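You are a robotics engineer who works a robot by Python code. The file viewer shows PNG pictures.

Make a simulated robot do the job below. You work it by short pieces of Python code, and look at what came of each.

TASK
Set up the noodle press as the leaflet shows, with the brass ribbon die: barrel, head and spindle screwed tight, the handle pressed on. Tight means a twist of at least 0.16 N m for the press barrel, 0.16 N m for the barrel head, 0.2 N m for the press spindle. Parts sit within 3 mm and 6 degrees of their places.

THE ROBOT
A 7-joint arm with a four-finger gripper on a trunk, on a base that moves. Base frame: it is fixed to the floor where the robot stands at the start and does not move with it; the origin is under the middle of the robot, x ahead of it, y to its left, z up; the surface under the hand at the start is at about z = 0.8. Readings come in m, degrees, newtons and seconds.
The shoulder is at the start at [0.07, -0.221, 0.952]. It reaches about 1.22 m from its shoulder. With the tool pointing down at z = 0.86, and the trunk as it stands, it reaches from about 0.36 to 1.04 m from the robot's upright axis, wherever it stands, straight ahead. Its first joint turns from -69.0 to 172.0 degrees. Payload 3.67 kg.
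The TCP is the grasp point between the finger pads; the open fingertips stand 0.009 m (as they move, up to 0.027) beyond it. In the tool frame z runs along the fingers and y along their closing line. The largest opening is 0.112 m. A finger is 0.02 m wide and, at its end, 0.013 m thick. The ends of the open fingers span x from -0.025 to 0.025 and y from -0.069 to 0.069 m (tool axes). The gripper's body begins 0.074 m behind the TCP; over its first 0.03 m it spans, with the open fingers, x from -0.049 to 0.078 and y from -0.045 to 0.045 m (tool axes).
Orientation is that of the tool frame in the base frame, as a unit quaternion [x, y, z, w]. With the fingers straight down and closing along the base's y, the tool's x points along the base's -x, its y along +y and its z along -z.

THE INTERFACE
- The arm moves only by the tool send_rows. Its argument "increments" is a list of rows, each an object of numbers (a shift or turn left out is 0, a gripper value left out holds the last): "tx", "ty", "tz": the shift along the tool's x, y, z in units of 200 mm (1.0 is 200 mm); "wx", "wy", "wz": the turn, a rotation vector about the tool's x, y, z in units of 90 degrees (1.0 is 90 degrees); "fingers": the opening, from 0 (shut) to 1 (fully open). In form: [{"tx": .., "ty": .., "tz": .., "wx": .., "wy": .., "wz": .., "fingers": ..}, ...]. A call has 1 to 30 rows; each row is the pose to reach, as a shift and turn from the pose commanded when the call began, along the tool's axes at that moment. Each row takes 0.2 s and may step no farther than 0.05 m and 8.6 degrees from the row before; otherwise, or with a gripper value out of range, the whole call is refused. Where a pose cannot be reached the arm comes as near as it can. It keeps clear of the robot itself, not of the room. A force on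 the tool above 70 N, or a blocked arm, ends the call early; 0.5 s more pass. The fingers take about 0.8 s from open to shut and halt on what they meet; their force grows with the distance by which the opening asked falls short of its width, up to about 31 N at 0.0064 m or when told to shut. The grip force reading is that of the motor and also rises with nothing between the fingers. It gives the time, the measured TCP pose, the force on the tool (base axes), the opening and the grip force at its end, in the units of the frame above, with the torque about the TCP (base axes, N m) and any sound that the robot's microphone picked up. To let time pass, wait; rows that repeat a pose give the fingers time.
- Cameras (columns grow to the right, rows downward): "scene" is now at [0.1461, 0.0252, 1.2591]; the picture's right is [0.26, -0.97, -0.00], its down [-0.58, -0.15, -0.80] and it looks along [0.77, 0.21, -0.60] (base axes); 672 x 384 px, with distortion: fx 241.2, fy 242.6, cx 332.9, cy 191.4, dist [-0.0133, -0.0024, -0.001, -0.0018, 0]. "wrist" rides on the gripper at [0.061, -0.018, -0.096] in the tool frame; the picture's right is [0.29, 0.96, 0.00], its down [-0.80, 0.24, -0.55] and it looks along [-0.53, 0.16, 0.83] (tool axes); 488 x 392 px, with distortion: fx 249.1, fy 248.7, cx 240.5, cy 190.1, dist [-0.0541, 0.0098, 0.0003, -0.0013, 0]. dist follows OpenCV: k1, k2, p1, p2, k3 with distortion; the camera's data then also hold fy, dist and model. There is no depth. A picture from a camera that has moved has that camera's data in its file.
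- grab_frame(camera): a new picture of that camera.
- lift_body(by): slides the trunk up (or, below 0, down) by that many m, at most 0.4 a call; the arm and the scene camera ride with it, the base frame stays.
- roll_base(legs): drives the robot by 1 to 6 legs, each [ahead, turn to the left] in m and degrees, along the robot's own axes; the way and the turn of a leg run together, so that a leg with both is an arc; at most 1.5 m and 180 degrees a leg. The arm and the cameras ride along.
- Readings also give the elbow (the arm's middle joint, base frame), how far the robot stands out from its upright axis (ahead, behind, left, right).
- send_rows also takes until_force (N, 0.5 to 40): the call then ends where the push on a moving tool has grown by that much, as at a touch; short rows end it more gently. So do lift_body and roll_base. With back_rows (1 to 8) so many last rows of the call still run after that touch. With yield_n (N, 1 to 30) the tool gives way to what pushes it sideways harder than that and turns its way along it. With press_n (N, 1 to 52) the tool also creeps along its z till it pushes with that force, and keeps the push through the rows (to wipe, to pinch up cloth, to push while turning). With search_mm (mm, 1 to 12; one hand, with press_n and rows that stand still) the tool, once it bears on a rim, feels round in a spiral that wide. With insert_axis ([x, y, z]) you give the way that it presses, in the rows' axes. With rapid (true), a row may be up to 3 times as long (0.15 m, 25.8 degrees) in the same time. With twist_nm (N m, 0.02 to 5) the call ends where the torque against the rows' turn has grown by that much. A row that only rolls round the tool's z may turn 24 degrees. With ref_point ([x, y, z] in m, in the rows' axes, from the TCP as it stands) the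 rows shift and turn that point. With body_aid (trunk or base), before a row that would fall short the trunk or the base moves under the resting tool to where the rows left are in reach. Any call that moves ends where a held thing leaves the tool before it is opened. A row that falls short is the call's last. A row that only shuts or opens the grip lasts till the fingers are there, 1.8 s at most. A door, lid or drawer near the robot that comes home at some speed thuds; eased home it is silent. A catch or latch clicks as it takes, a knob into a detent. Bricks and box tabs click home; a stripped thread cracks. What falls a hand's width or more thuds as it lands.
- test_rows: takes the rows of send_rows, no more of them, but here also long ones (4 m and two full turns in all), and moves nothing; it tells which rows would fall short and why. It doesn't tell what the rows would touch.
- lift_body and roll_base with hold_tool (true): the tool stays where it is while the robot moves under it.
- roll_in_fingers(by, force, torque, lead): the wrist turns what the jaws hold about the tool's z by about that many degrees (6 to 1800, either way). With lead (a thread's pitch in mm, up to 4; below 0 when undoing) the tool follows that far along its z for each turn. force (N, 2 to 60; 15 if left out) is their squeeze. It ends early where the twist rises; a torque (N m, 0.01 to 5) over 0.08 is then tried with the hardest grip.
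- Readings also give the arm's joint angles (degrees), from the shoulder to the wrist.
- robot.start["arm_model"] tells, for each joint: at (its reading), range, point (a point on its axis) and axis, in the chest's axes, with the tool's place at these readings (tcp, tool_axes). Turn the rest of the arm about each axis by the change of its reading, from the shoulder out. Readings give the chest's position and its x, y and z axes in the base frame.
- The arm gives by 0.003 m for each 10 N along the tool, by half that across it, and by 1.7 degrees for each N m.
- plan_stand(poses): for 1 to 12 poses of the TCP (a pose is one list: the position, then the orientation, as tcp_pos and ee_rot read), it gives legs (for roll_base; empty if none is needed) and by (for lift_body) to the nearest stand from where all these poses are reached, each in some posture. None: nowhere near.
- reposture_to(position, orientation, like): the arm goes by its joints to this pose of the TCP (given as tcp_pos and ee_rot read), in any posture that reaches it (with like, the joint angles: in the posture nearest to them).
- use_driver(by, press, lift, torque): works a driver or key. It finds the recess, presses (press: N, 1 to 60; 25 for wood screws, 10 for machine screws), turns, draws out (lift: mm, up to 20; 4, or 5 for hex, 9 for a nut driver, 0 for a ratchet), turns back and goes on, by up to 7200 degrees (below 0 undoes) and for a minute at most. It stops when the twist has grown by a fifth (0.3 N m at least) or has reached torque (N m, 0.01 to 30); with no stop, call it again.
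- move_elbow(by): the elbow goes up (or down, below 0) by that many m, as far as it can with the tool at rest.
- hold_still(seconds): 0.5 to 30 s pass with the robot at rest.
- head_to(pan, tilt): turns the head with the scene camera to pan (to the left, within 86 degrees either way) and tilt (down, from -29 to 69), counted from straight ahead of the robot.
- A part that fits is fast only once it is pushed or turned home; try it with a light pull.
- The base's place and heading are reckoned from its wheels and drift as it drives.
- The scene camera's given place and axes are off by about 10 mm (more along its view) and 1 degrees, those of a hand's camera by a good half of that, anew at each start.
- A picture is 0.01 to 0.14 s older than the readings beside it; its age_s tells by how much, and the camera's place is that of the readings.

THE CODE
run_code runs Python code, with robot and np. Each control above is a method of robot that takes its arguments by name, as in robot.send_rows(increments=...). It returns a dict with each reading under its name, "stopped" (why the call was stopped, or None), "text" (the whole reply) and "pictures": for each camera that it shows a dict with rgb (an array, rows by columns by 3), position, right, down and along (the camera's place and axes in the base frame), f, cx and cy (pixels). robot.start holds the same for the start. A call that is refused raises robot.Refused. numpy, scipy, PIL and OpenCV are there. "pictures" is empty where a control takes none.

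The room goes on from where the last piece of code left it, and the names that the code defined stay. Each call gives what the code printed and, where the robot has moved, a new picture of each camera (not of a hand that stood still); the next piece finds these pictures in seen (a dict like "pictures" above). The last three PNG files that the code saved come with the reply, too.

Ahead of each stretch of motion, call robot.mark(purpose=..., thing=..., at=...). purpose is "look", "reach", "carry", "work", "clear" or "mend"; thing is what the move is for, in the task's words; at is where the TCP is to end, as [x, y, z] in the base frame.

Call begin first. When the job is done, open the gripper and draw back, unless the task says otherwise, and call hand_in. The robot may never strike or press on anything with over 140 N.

Request:
begin()

```text
The code runs in /workdir/runs/start0.
t: 0.0
tcp_pos: [0.6312, 0.0703, 1.0304]
ee_rot: [0.0, 1.0, 0.0, 0.0]
contact_force: [0.0, -0.2, 0.1]
torque: [0.01, 0.01, 0.0]
grip_width: 0.1122
grip_force: 0.1
joint angles: [162.3, -3.6, 30.7, 99.8, -6.7, -63.3, 33.4]
elbow: [0.2581, -0.1708, 1.4353]
trunk travel left (down, up): [-0.4, 0.44]
robot x, y, heading: [-0.0023, -0.0007, -0.0]
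stands out: [0.698, 0.28, 0.3, 0.3]
chest position: [-0.0004, -0.0003, 0.951]
chest axes: [[1.0, 0.0, -0.0001], [0.0, 1.0, 0.0001], [0.0001, -0.0001, 1.0]]
head pan, tilt: [14.9, 36.7]
at 0 s; pictures: scene, wrist
```

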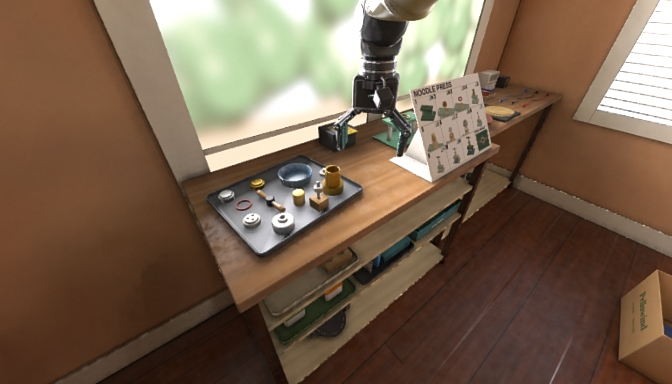

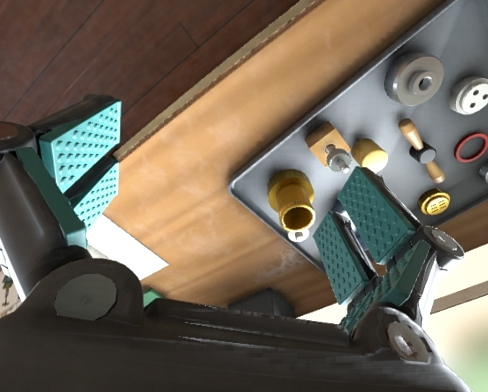

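```python
from PIL import Image
import cv2, json
print({k:(v if k not in('pictures','text') else None) for k,v in robot.start.items()})
S=robot.start['pictures']
for k,v in S.items(): print(k,{a:b for a,b in v.items() if a!='rgb'})
def crop(p,box,s,name):
    im=Image.fromarray(p['rgb'] if isinstance(p,dict) else p).crop(box)
    im=im.resize((int(im.width*s),int(im.height*s)),Image.BICUBIC); im.save(name)
crop(S['scene'],(395,60,515,190),8,'a.png')
crop(S['scene'],(195,140,375,265),6,'b.png')
crop(S['wrist'],(220,20,488,270),4,'c.png')
```

```text
{'stopped': None, 'text': None, 't': 0.0, 'tcp_pos': [0.6312, 0.0703, 1.0304], 'ee_rot': [0.0, 1.0, 0.0, 0.0], 'contact_force': [0.0, -0.2, 0.1], 'torque': [0.01, 0.01, 0.0], 'grip_width': 0.1122, 'grip_force': 0.1, 'joint angles': [162.3, -3.6, 30.7, 99.8, -6.7, -63.3, 33.4], 'elbow': [0.2581, -0.1708, 1.4353], 'trunk travel left (down, up)': [-0.4, 0.44], 'robot x, y, heading': [-0.0023, -0.0007, -0.0], 'stands out': [0.698, 0.28, 0.3, 0.3], 'chest position': [-0.0004, -0.0003, 0.951], 'chest axes': [[1.0, 0.0, -0.0001], [0.0, 1.0, 0.0001], [0.0001, -0.0001, 1.0]], 'head pan, tilt': [14.9, 36.7], 'pictures': None, 'arm_model': {'at': [162.27, -3.6, 30.71, 99.79, -6.69, -63.25, 33.36], 'range': [[-66.0, 170.0], [-23.0, 147.0], [-147.0, 147.0], [2.0, 144.0], [-164.0, 164.0], [-115.0, 115.0], [-172.0, 172.0]], 'point': [[0.0699, -0.136, 0.0001], [0.0699, -0.2213, 0.0001], [0.1172, -0.2115, 0.1484], [0.2574, -0.17, 0.4838], [0.3879, -0.089, 0.4471], [0.6313, 0.0714, 0.3003], [0.6314, 0.0714, 0.2453]], 'axis': [[0.0, -1.0, 0.0001], [0.9526, 0.0, -0.3043], [0.3037, 0.063, 0.9507], [-0.5029, 0.8581, 0.1038], [0.7458, 0.4915, -0.4498], [0.5504, -0.8349, 0.0003], [0.0004, -0.0001, -1.0]], 'slides': [False, False, False, False, False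, False, False], 'tcp': [0.6314, 0.0713, 0.0788], 'tool_axes': [[-1.0, -0.0005, -0.0004], [-0.0005, 1.0, -0.0001], [0.0004, -0.0001, -1.0]]}}
scene {'position': array([0.1461, 0.0252, 1.2591]), 'right': array([ 2.563e-01, -9.666e-01, -2.000e-04]), 'down': array([-0.5781, -0.1532, -0.8015]), 'along': array([ 0.7747,  0.2055, -0.598 ]), 'f': 241.2, 'cx': 332.9, 'cy': 191.4, 'fy': 242.6, 'dist': array([-0.0133, -0.0024, -0.001 , -0.0018,  0.    ]), 'model': 'radial', 'age_s': 0.036}
wrist {'position': array([0.5722, 0.0529, 1.1267]), 'right': array([-2.880e-01,  9.576e-01,  9.000e-04]), 'down': array([0.7979, 0.2396, 0.553 ]), 'along': array([ 0.5294,  0.16  , -0.8331]), 'f': 249.1, 'cx': 240.5, 'cy': 190.1, 'fy': 248.7, 'dist': array([-0.0541,  0.0098,  0.0003, -0.0013,  0.    ]), 'model': 'radial', 'age_s': 0.028}
at 0 s; pictures: a.png, b.png, c.png
```

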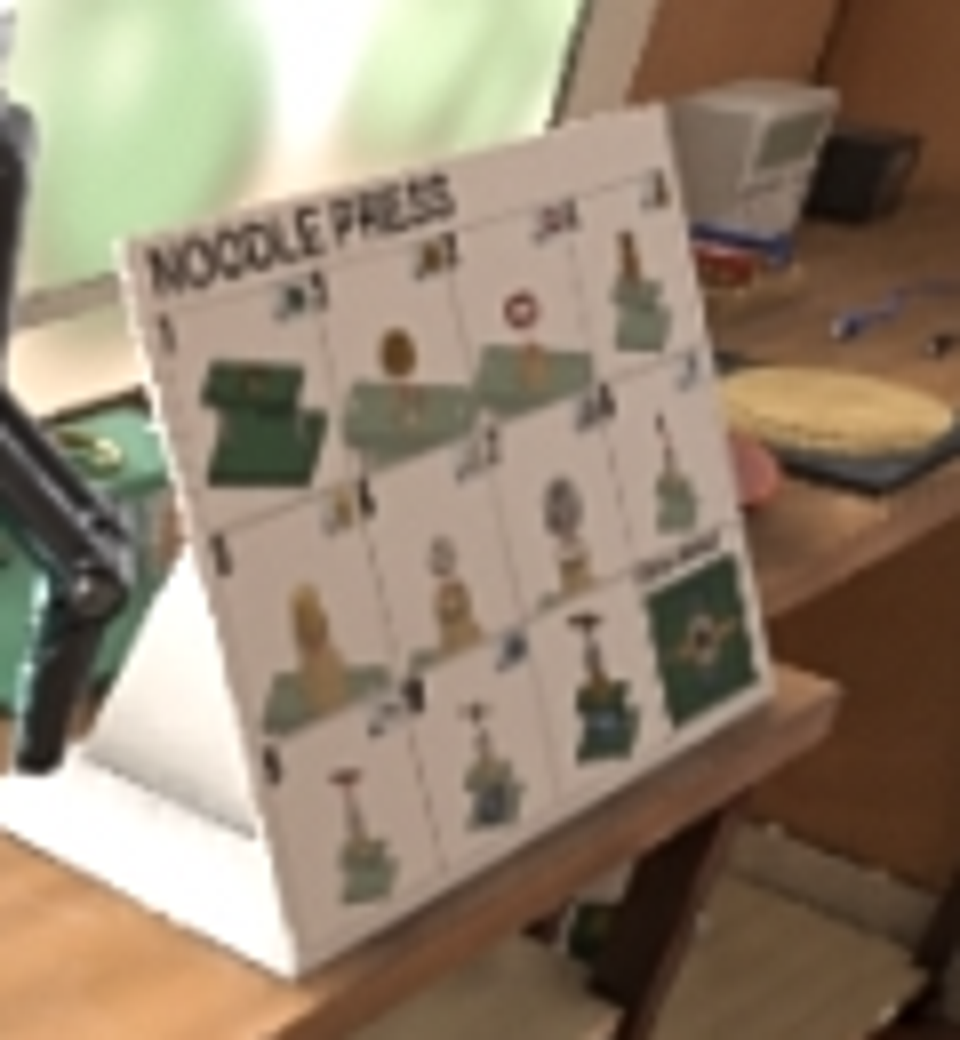

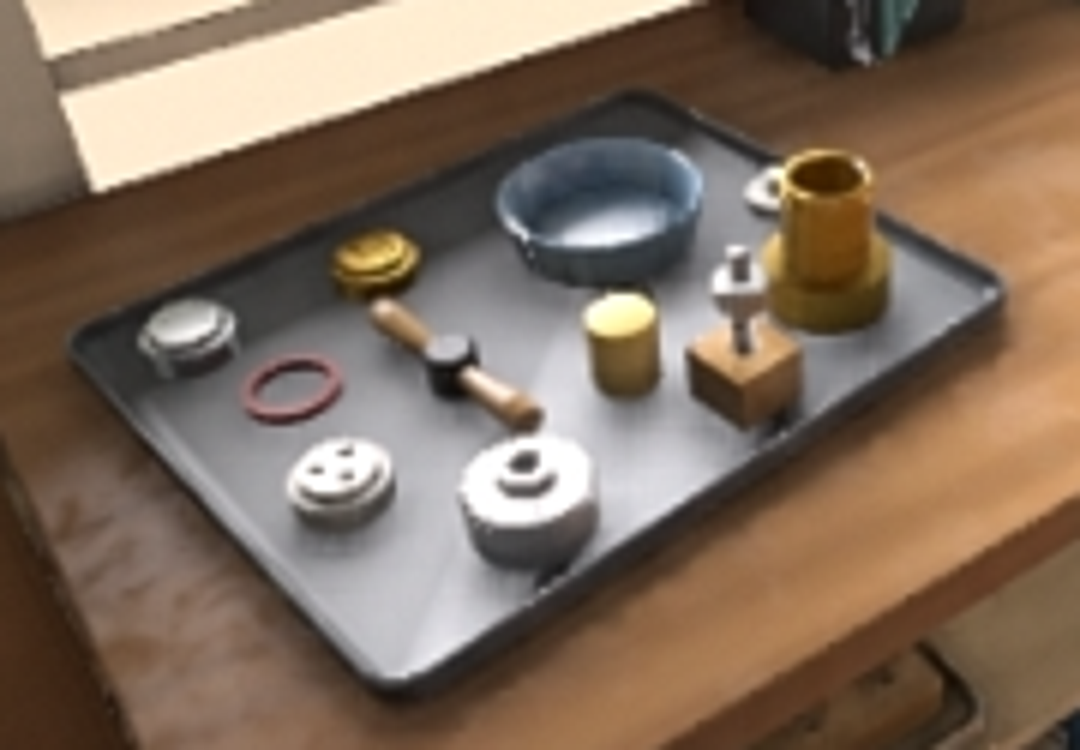

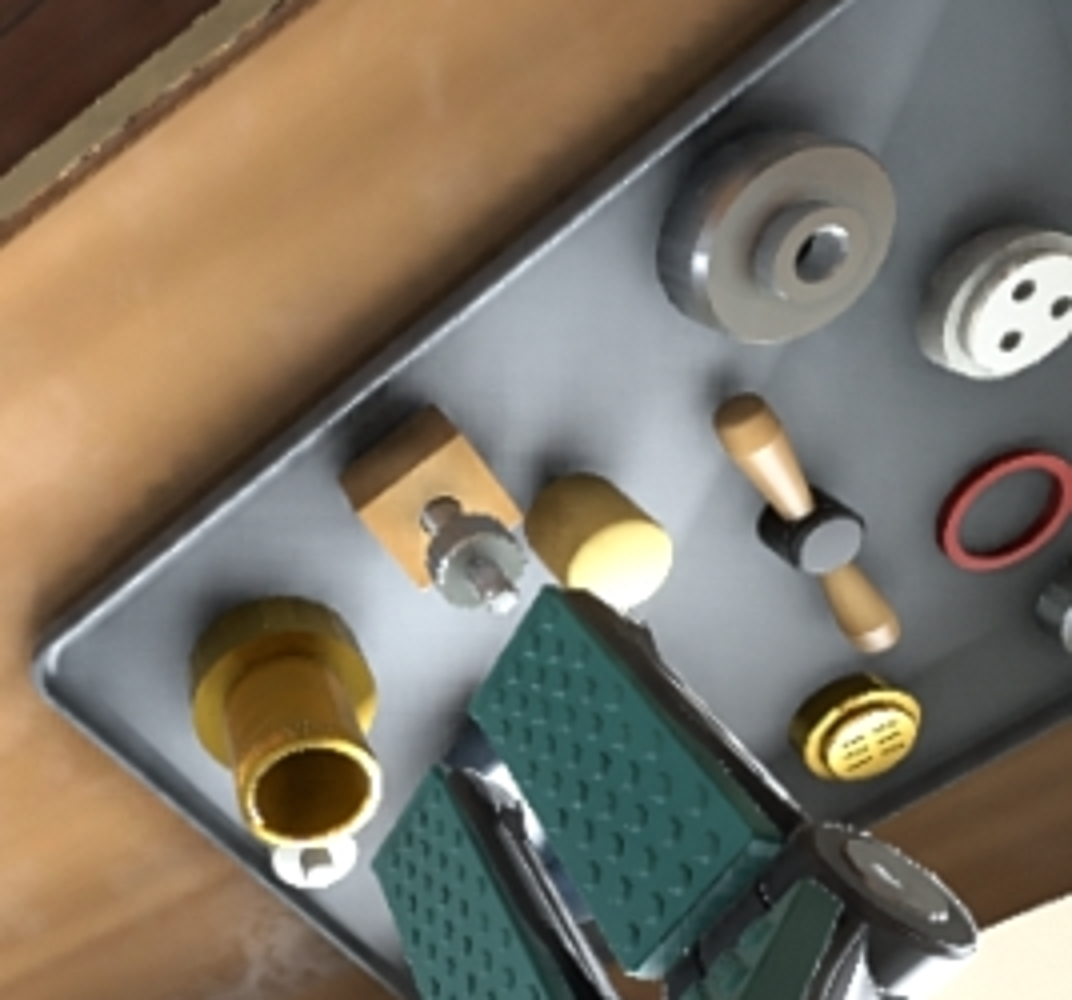

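```python
from scipy.spatial.transform import Rotation as Rot
np.set_printoptions(precision=4,suppress=True,linewidth=160)
def Kof(p): return np.array([[p['f'],0,p['cx']],[0,p.get('fy',p['f']),p['cy']],[0,0,1.]])
def Rof(p):
    M=np.array([p['right'],p['down'],p['along']]).T
    u,s,vt=np.linalg.svd(M); return u@vt
def ray(p,u,v):
    n=cv2.undistortPoints(np.array([[[u,v]]],float),Kof(p),np.array(p['dist'],float))[0,0]
    d=Rof(p)@np.array([n[0],n[1],1]); return np.array(p['position']),d/np.linalg.norm(d)
def onz(p,u,v,z):
    o,d=ray(p,u,v); return o+d*(z-o[2])/d[2]
def proj(p,X):
    X=np.atleast_2d(np.array(X,float)); c=(X-np.array(p['position']))@Rof(p)
    return cv2.projectPoints(c,np.zeros(3),np.zeros(3),Kof(p),np.array(p['dist'],float))[0][:,0]
def tri(obs):
    A=np.zeros((3,3));b=np.zeros(3);L=[]
    for p,u,v in obs:
        o,d=ray(p,u,v);M=np.eye(3)-np.outer(d,d);A+=M;b+=M@o;L.append((o,M))
    X=np.linalg.solve(A,b); return X,[round(float(np.linalg.norm(M@(X-o))),4) for o,M in L]
sc=S['scene'];wr=S['wrist']
B=lambda x,y:(195+(x+.5)/6-.5,140+(y+.5)/6-.5)
C=lambda x,y:(220+(x+.5)/4-.5,20+(y+.5)/4-.5)
for n,a,b in [('barrel top',(826,172),(312,792)),('head hole',(526,461),(822,252)),('dough',(620,315),(620,563)),('hub',(450,350),(832,542)),('brass',(378,250),(868,742)),('ring',(293,388),(1010,510)),('spindle top',(738,250),(503,600)),('tray corner',(1003,290),(35,672))]:
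    print(n,*tri([(sc,*B(*a)),(wr,*C(*b))]))
for n,uv in dict(tFL=(238,305),tFR=(499,146),tBL=(180,181),leafBL=(432,181),leafBR=(492,147),leafback=(390,160),green1=(372,139),green2=(395,149),black=(333,151),tray1=(260,256),tray2=(362,188),tray3=(301,155),tray4=(207,198)).items(): print(n,onz(sc,*uv,0.8))
crop(sc,(300,80,440,190),7,'a.png')
crop(sc,(0,0,672,384),2,'b.png')
```

```text
barrel top [0.7512 0.1863 0.8775] [0.0017, 0.0017]
head hole [0.5582 0.2689 0.834 ] [0.0013, 0.0013]
dough [0.6607 0.2654 0.8381] [0.0017, 0.0017]
hub [0.6363 0.347  0.8192] [0.001, 0.001]
brass [0.706  0.4246 0.8182] [0.0013, 0.0013]
ring [0.6085 0.4209 0.8017] [0.001, 0.001]
spindle top [0.667  0.2063 0.8827] [0.0011, 0.0011]
tray corner [0.779  0.0963 0.8028] [0.0005, 0.0005]
tFL [0.335  0.2676 0.8   ]
tFR [ 1.2367 -0.4253  0.8   ]
tBL [0.6644 0.698  0.8   ]
leafBL [ 0.8833 -0.127   0.8   ]
leafBR [ 1.2181 -0.3931  0.8   ]
leafback [0.9918 0.0215 0.8   ]
green1 [1.1634 0.1134 0.8   ]
green2 [1.0908 0.008  0.8   ]
black [1.0069 0.2531 0.8   ]
tray1 [0.4531 0.2836 0.8   ]
tray2 [0.7827 0.0964 0.8   ]
tray3 [0.9412 0.3675 0.8   ]
tray4 [0.6088 0.5483 0.8   ]
at 0 s; pictures: a.png, b.png
```

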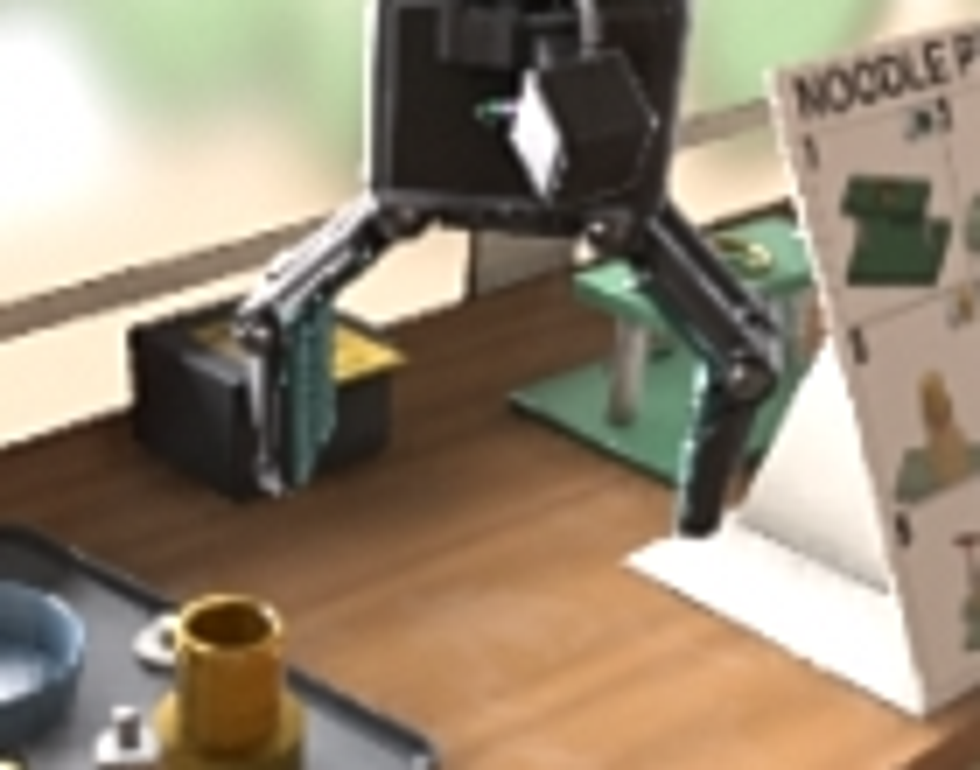

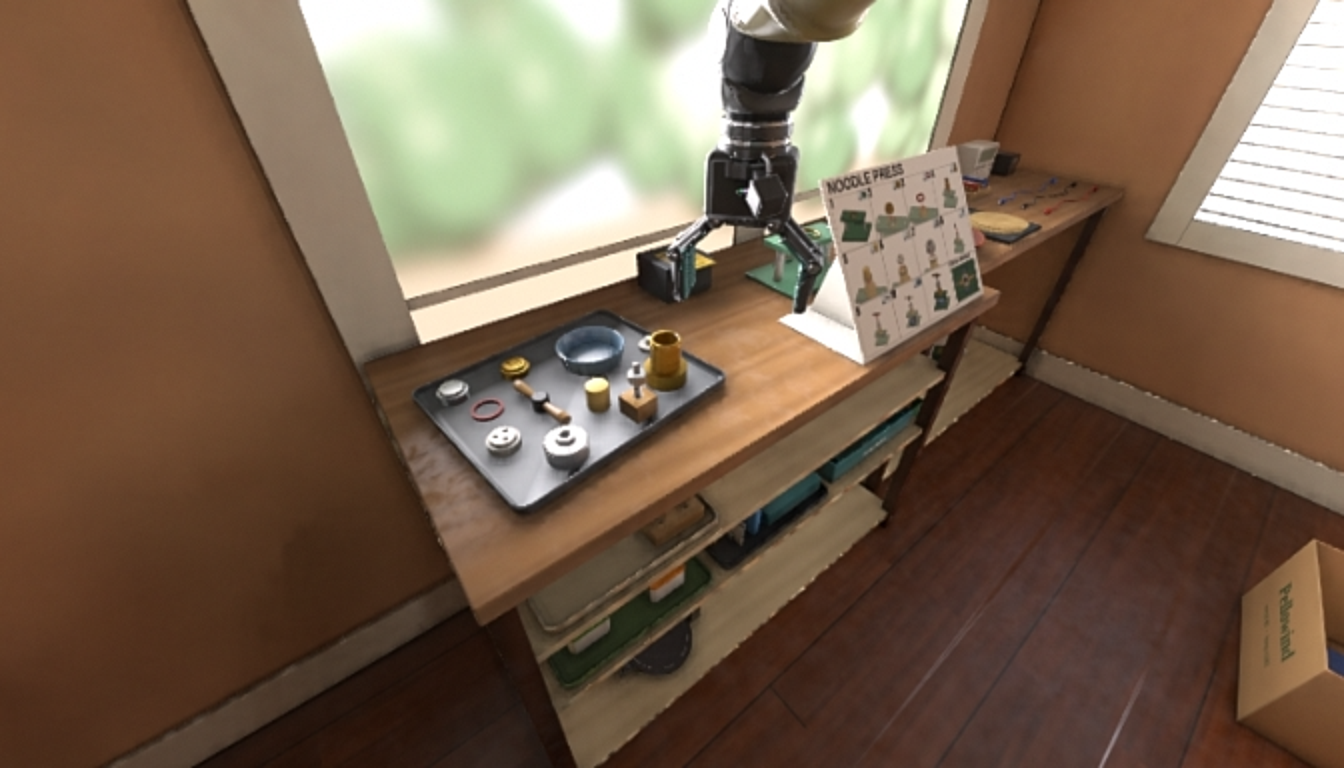

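```python
ea=np.array([0.793,-0.609,0]);eb=np.array([0.609,0.793,0])
def ab(X): return np.array([X@ea,X@eb-0.416,X[2]])
def ona(p,u,v,a):
    o,d=ray(p,u,v); return o+d*(a-o@ea)/(d@ea)
print('leaf TL',ab(ona(sc,410.3,89.7,0.778)),'TR',ab(ona(sc,477.5,72.5,1.205)))
for n,uv in dict(box1=(618,360),box2=(650,384),leg=(443,262),shelfL=(290,384),wall=(515,185)).items(): print(n,ab(onz(sc,*uv,0.0)))
print('stand top corner',ab(ona(sc,382,119,0.87)), 'ring',ab(onz(sc,405,116,0.9)),onz(sc,405,116,0.9))
AM=robot.start['arm_model']
def fk(q):
    R=np.eye(3);t=np.zeros(3);pts=[]
    for i in range(7):
        ax=np.array(AM['axis'][i]);ax/=np.linalg.norm(ax);p=np.array(AM['point'][i])
        pts.append(R@p+t)
        Ri=Rot.from_rotvec(ax*np.radians(q[i]-AM['at'][i])).as_matrix()
        t=R@(p-Ri@p)+t;R=R@Ri
    return R@np.array(AM['tcp'])+t,R@np.array(AM['tool_axes']).T,pts
def Rdown(yaw): return Rot.from_euler('z',yaw,degrees=True)*Rot.from_quat([0,1,0,0])
poses=[list(p)+list(Rdown(52).as_quat()) for p in [(0.6085,0.4209,0.81),(0.558,0.269,0.82),(0.706,0.4246,0.81),(1.2,0.02,0.9),(1.2,0.02,1.12),(0.86,0.33,0.82)]]
r=robot.plan_stand(poses=poses);print(r['text'])
```

```text
leaf TL [0.778  0.1733 1.0624] TR [1.205  0.1716 1.0654]
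box1 [ 1.3836 -0.8046  0.    ]
box2 [ 1.3733 -0.9213  0.    ]
leg [1.2285 0.0182 0.    ]
shelfL [0.1556 0.0613 0.    ]
wall [2.5092 0.0863 0.    ]
stand top corner [0.87   0.3527 0.8961] ring [0.9671 0.3105 0.9   ] [ 1.2096 -0.0128  0.9   ]
legs: [[0.0, -14.0], [0.3092, 0.0], [0.0, 44.0]]
by: 0.0
at 0 s; pictures: scene, wrist
```

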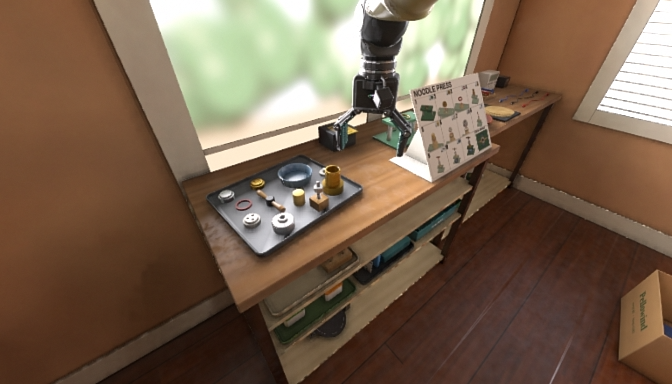

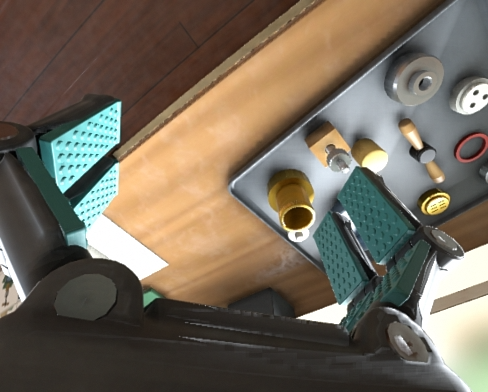

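```python
def show(r):
    for k in ['stopped','t','tcp_pos','ee_rot','contact_force','torque','grip_width','grip_force','joint angles','elbow','robot x, y, heading','chest position']:
        if k in r: print(k,r[k],end='; ')
    print()
robot.mark(purpose="look",thing="leaflet",at=[0.98,-0.24,1.15])
r=robot.lift_body(by=0.12);show(r)
r=robot.roll_base(legs=[[0,-43],[0.52,0],[0,45]]);print(r['text'])
P1=r['pictures']; print(P1.keys())
```

```text
stopped None; t 2.0; tcp_pos [0.6323, 0.0707, 1.1505]; ee_rot [0.0, 1.0, 0.0, 0.0]; contact_force [0.4, 0.6, -0.1]; torque [-0.01, 0.0, -0.01]; grip_width 0.1122; grip_force 0.0; joint angles [162.2, -3.6, 30.8, 99.8, -6.8, -63.3, 33.4]; elbow [0.2581, -0.1676, 1.5568]; robot x, y, heading [-0.0023, -0.0007, -0.0]; chest position [0.0015, -0.0006, 1.0717]; 
t: 9.3
tcp_pos: [1.0023, -0.2877, 1.1496]
ee_rot: [-0.007, 1.0, 0.0, 0.0]
contact_force: [0.0, 0.5, 0.1]
torque: [0.04, 0.01, 0.01]
grip_width: 0.1122
grip_force: 0.1
joint angles: [162.3, -3.6, 30.7, 99.8, -6.7, -63.2, 33.4]
elbow: [0.6317, -0.5324, 1.5518]
trunk travel left (down, up): [-0.52, 0.32]
robot x, y, heading: [0.372, -0.3649, 0.8]
stands out: [0.698, 0.28, 0.3, 0.3]
chest position: [0.3729, -0.368, 1.0714]
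chest axes: [[0.9999, 0.014, -0.0002], [-0.014, 0.9999, 0.0004], [0.0002, -0.0004, 1.0]]
head pan, tilt: [14.9, 36.7]
dict_keys([])
at 9 s; pictures: scene, wrist
```

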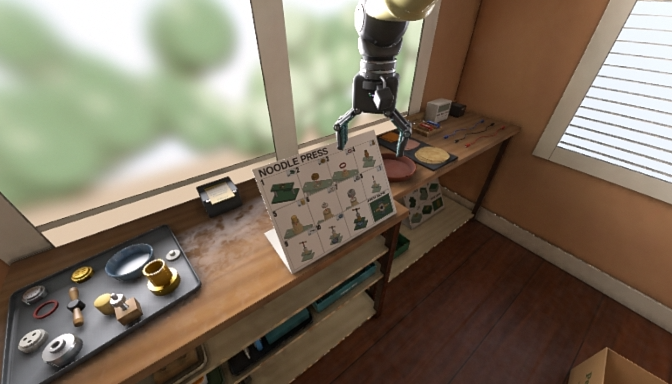

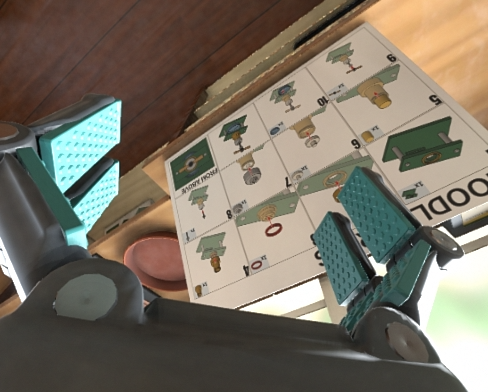

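```python
P1=dict(seen)
def grabs(cam,n=6):
    ps=[robot.grab_frame(camera=cam)['pictures'][cam] for _ in range(n)]
    p=dict(ps[-1]); p['rgb']=np.mean([q['rgb'].astype(float) for q in ps],0).round().astype(np.uint8); return p
w1=grabs('wrist'); s1=grabs('scene')
def rect(p,corners,W,H,pad=0):
    # corners TL,TR,BR,BL in pixels
    K=Kof(p);D=np.array(p['dist'],float)
    n=cv2.undistortPoints(np.array(corners,float)[:,None],K,D)[:,0]
    Hm=cv2.getPerspectiveTransform(np.float32([[0,0],[W,0],[W,H],[0,H]]),np.float32(n))
    g=np.stack(np.meshgrid(np.arange(W),np.arange(H)),-1).reshape(-1,1,2).astype(np.float64)
    m=cv2.perspectiveTransform(g,Hm)[:,0]
    uv=cv2.projectPoints(np.c_[m,np.ones(len(m))],np.zeros(3),np.zeros(3),K,D)[0][:,0].reshape(H,W,2).astype(np.float32)
    return cv2.remap(p['rgb'],uv[...,0],uv[...,1],cv2.INTER_LANCZOS4)
L=rect(w1,[(520,190),(190,322),(166,163),(366,23)],1600,1150)
Image.fromarray(L).save('a.png')
L2=rect(s1,[(252,169),(375,131),(397,215),(293,273)],1400,1000)
Image.fromarray(L2).save('b.png')
```

```text
at 9 s; pictures: a.png, b.png
```

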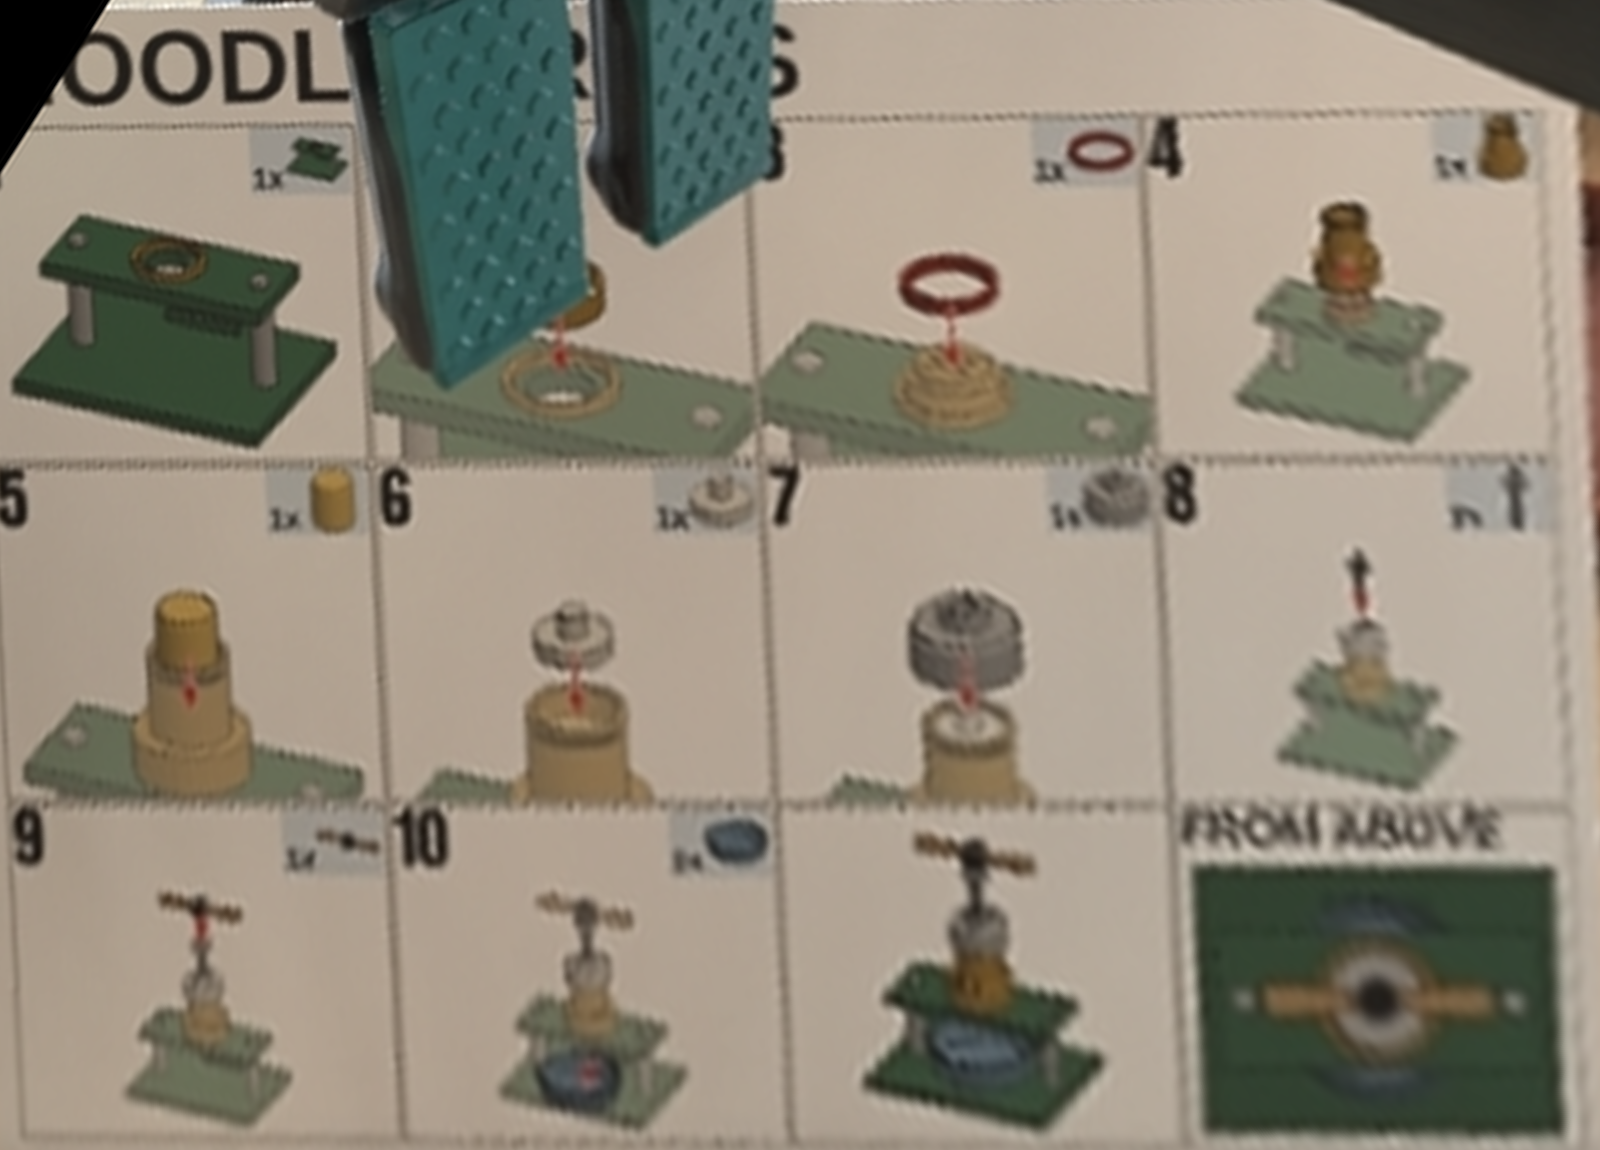

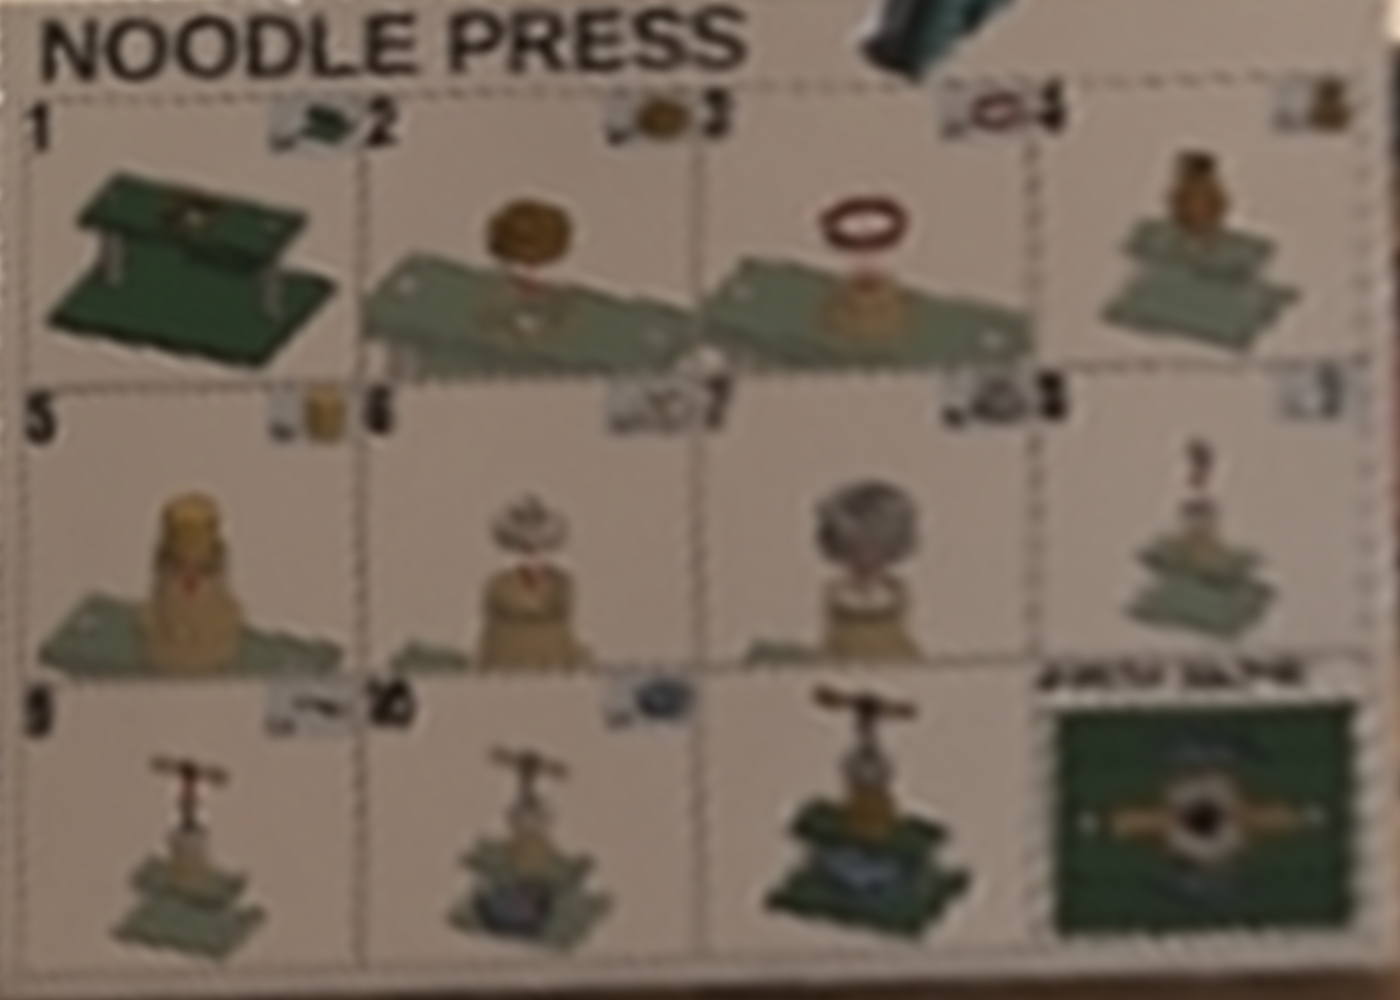

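```python
robot.mark(purpose="reach",thing="brass ribbon die",at=[0.71,0.17,1.15])
r=robot.roll_base(legs=[[0,52]]);show(r)
r=robot.head_to(pan=0,tilt=42);show(r)
w2=grabs('wrist'); s2=grabs('scene')
crop(s2,(120,100,340,260),6,'a.png')
crop(w2,(0,0,488,392),3,'b.png')
```

```text
stopped None; t 12.1; tcp_pos [0.6977, 0.1795, 1.1503]; ee_rot [-0.444, 0.896, 0.0, 0.0]; contact_force [-0.3, -0.3, -0.4]; torque [0.02, 0.03, 0.0]; grip_width 0.1122; grip_force 0.0; joint angles [162.3, -3.6, 30.7, 99.8, -6.7, -63.3, 33.4]; elbow [0.6635, -0.263, 1.5593]; robot x, y, heading [0.3698, -0.3673, 52.8]; chest position [0.3731, -0.3679, 1.0714]; 
stopped None; t 13.3; tcp_pos [0.698, 0.1794, 1.1502]; ee_rot [-0.444, 0.896, 0.0, 0.0]; contact_force [0.0, -0.1, 0.0]; torque [-0.02, -0.01, 0.01]; grip_width 0.1122; grip_force 0.0; joint angles [162.3, -3.6, 30.7, 99.8, -6.7, -63.2, 33.4]; elbow [0.6635, -0.263, 1.5593]; robot x, y, heading [0.3698, -0.3673, 52.8]; chest position [0.373, -0.3677, 1.0714];
at 13 s; pictures: scene, wrist, a.png, b.png
```

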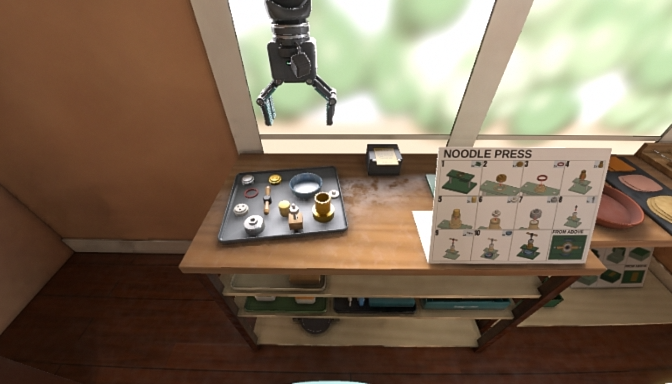

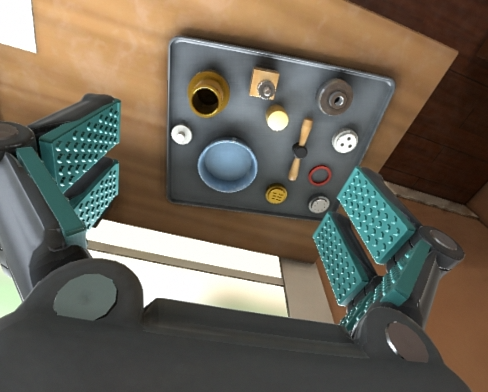

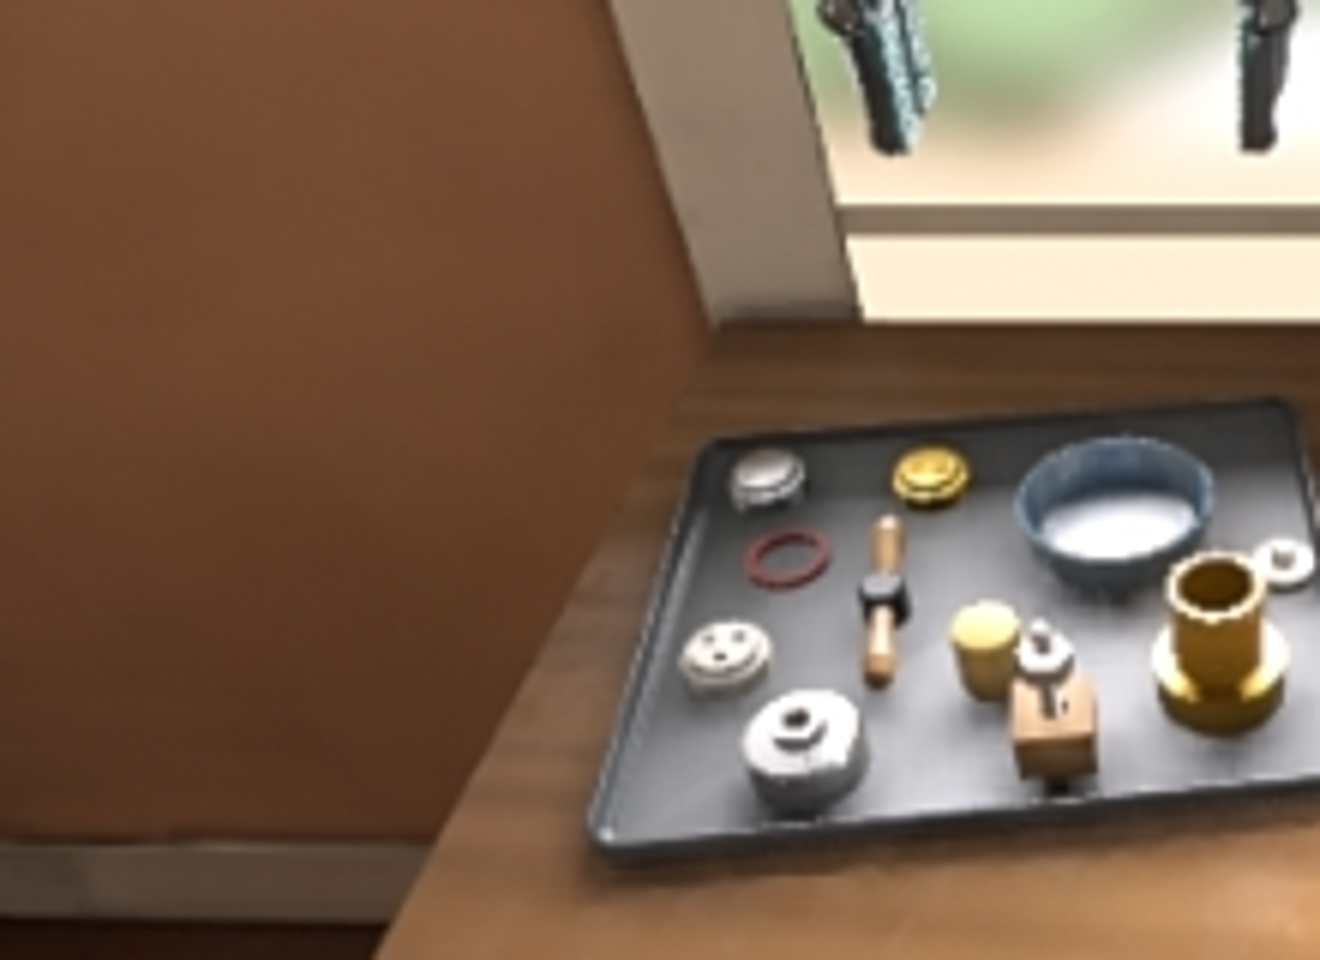

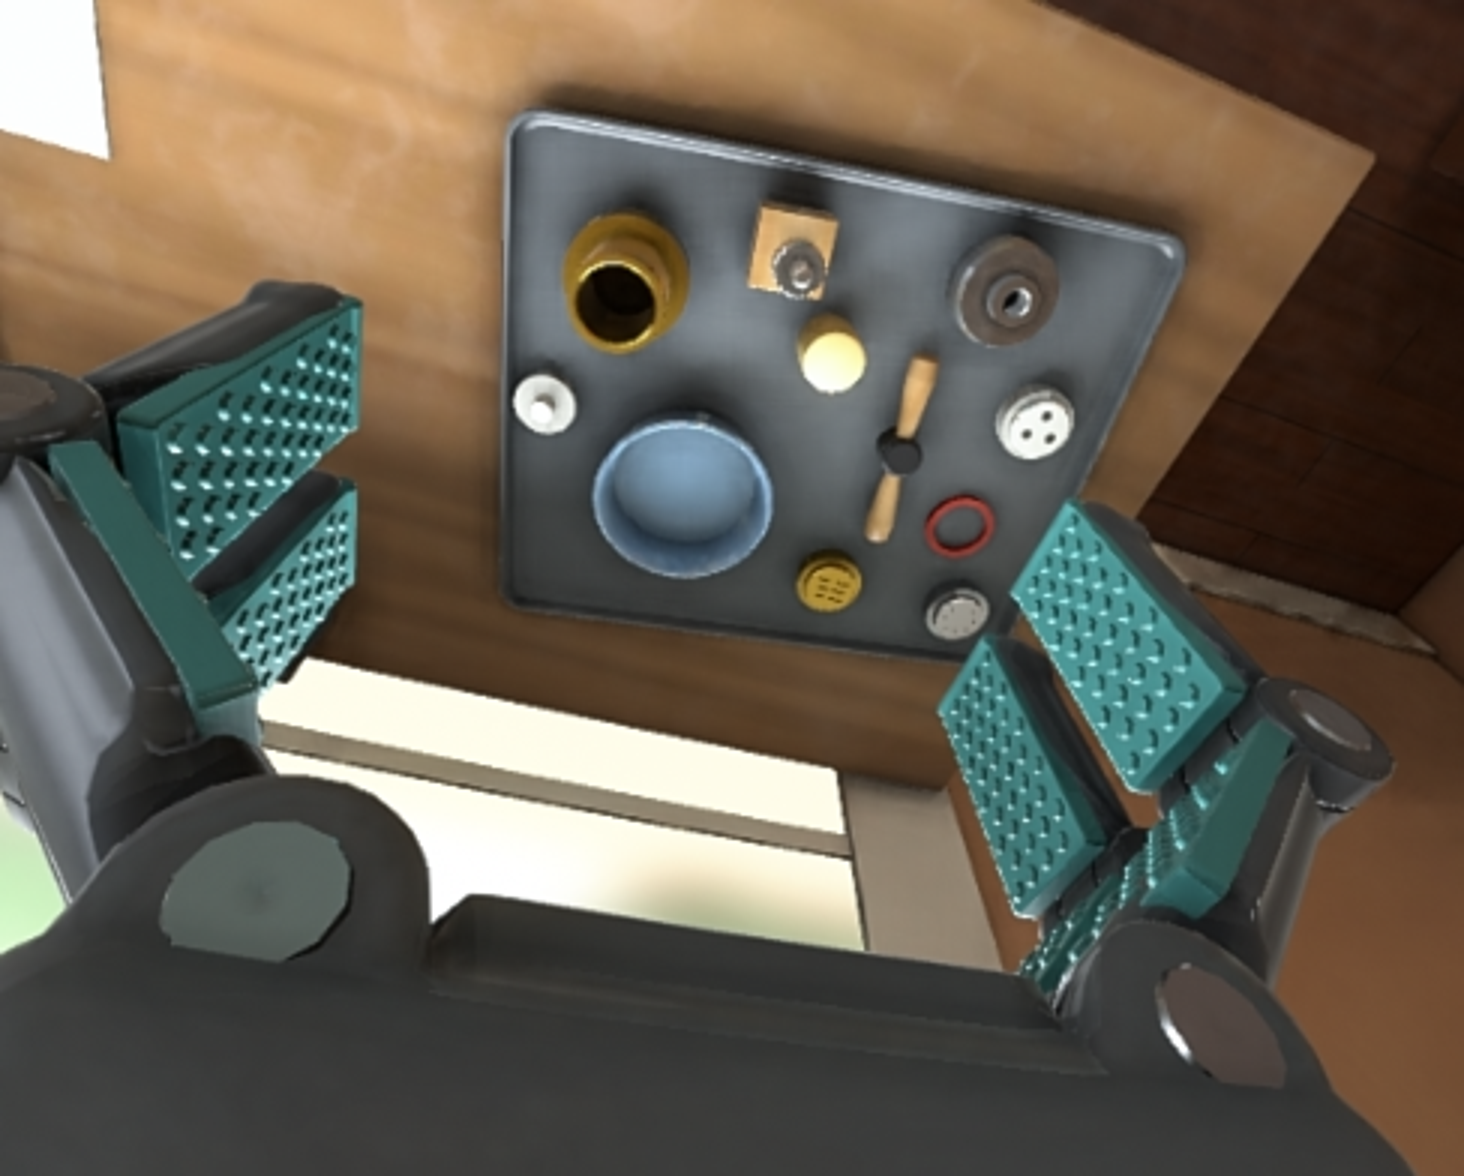

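```python
from PIL import ImageDraw
def zoom(p,box,s,name=None,pts=None,grid=10,gamma=1.0,lines=None):
    a=p['rgb'] if isinstance(p,dict) else p
    if gamma!=1: a=(255*(a/255.)**gamma).astype(np.uint8)
    im=Image.fromarray(a).crop(box); im=im.resize((im.width*s,im.height*s),Image.BICUBIC); d=ImageDraw.Draw(im)
    f=lambda u,v:((u-box[0]+.5)*s-.5,(v-box[1]+.5)*s-.5)
    if grid:
        for u in range(-(-box[0]//grid)*grid,box[2],grid):
            x,_=f(u,0); d.line([x,0,x,8],fill=(255,255,0)); d.text((x+2,8),str(u),fill=(255,255,0))
            for v in range(-(-box[1]//grid)*grid,box[3],grid):
                _,y=f(u,v); d.rectangle([x-.5,y-.5,x+.5,y+.5],fill=(255,0,255))
        for v in range(-(-box[1]//grid)*grid,box[3],grid):
            _,y=f(0,v); d.line([0,y,8,y],fill=(255,255,0)); d.text((10,y-5),str(v),fill=(255,255,0))
    if pts is not None:
        for u,v in pts:
            x,y=f(u,v); d.ellipse([x-1.5,y-1.5,x+1.5,y+1.5],fill=(255,0,0))
    if lines is not None:
        for l in lines: d.line([f(*q) for q in l],fill=(0,255,0),width=1)
    if name: im.save(name)
    return im
def pose(r): return np.array(r['tcp_pos']),Rot.from_quat(r['ee_rot'])
p2,R2=pose(r)
for pp,(t,R) in [(w2,(p2,R2)),(wr,pose(robot.start))]:
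    print(R.inv().apply(pp['position']-t)); print(R.inv().as_matrix()@Rof(pp))
T=[(x,y,0.009) for y in(-.0561,.0561) for x in(.025,.005,-.005,-.025)]
uv=proj(w2,p2+R2.apply(T));print(uv)
zoom(w2,(30,85,150,235),8,'a.png',uv);zoom(w2,(300,155,430,315),8,'b.png',uv)
```

```text
[ 0.0605 -0.0181 -0.0967]
[[ 0.2896 -0.7977 -0.5289]
 [ 0.9571  0.2406  0.1612]
 [-0.0013 -0.5529  0.8332]]
[ 0.059  -0.0174 -0.0963]
[[ 0.2881 -0.798  -0.5294]
 [ 0.9576  0.2395  0.16  ]
 [-0.0009 -0.5531  0.8331]]
[[126.7826  94.826 ]
 [124.2925 138.6441]
 [123.3154 157.741 ]
 [121.7627 191.2814]
 [365.6105 164.7982]
 [344.9292 197.0942]
 [335.6632 211.4246]
 [318.988  236.9967]]
at 13 s; pictures: a.png, b.png
```

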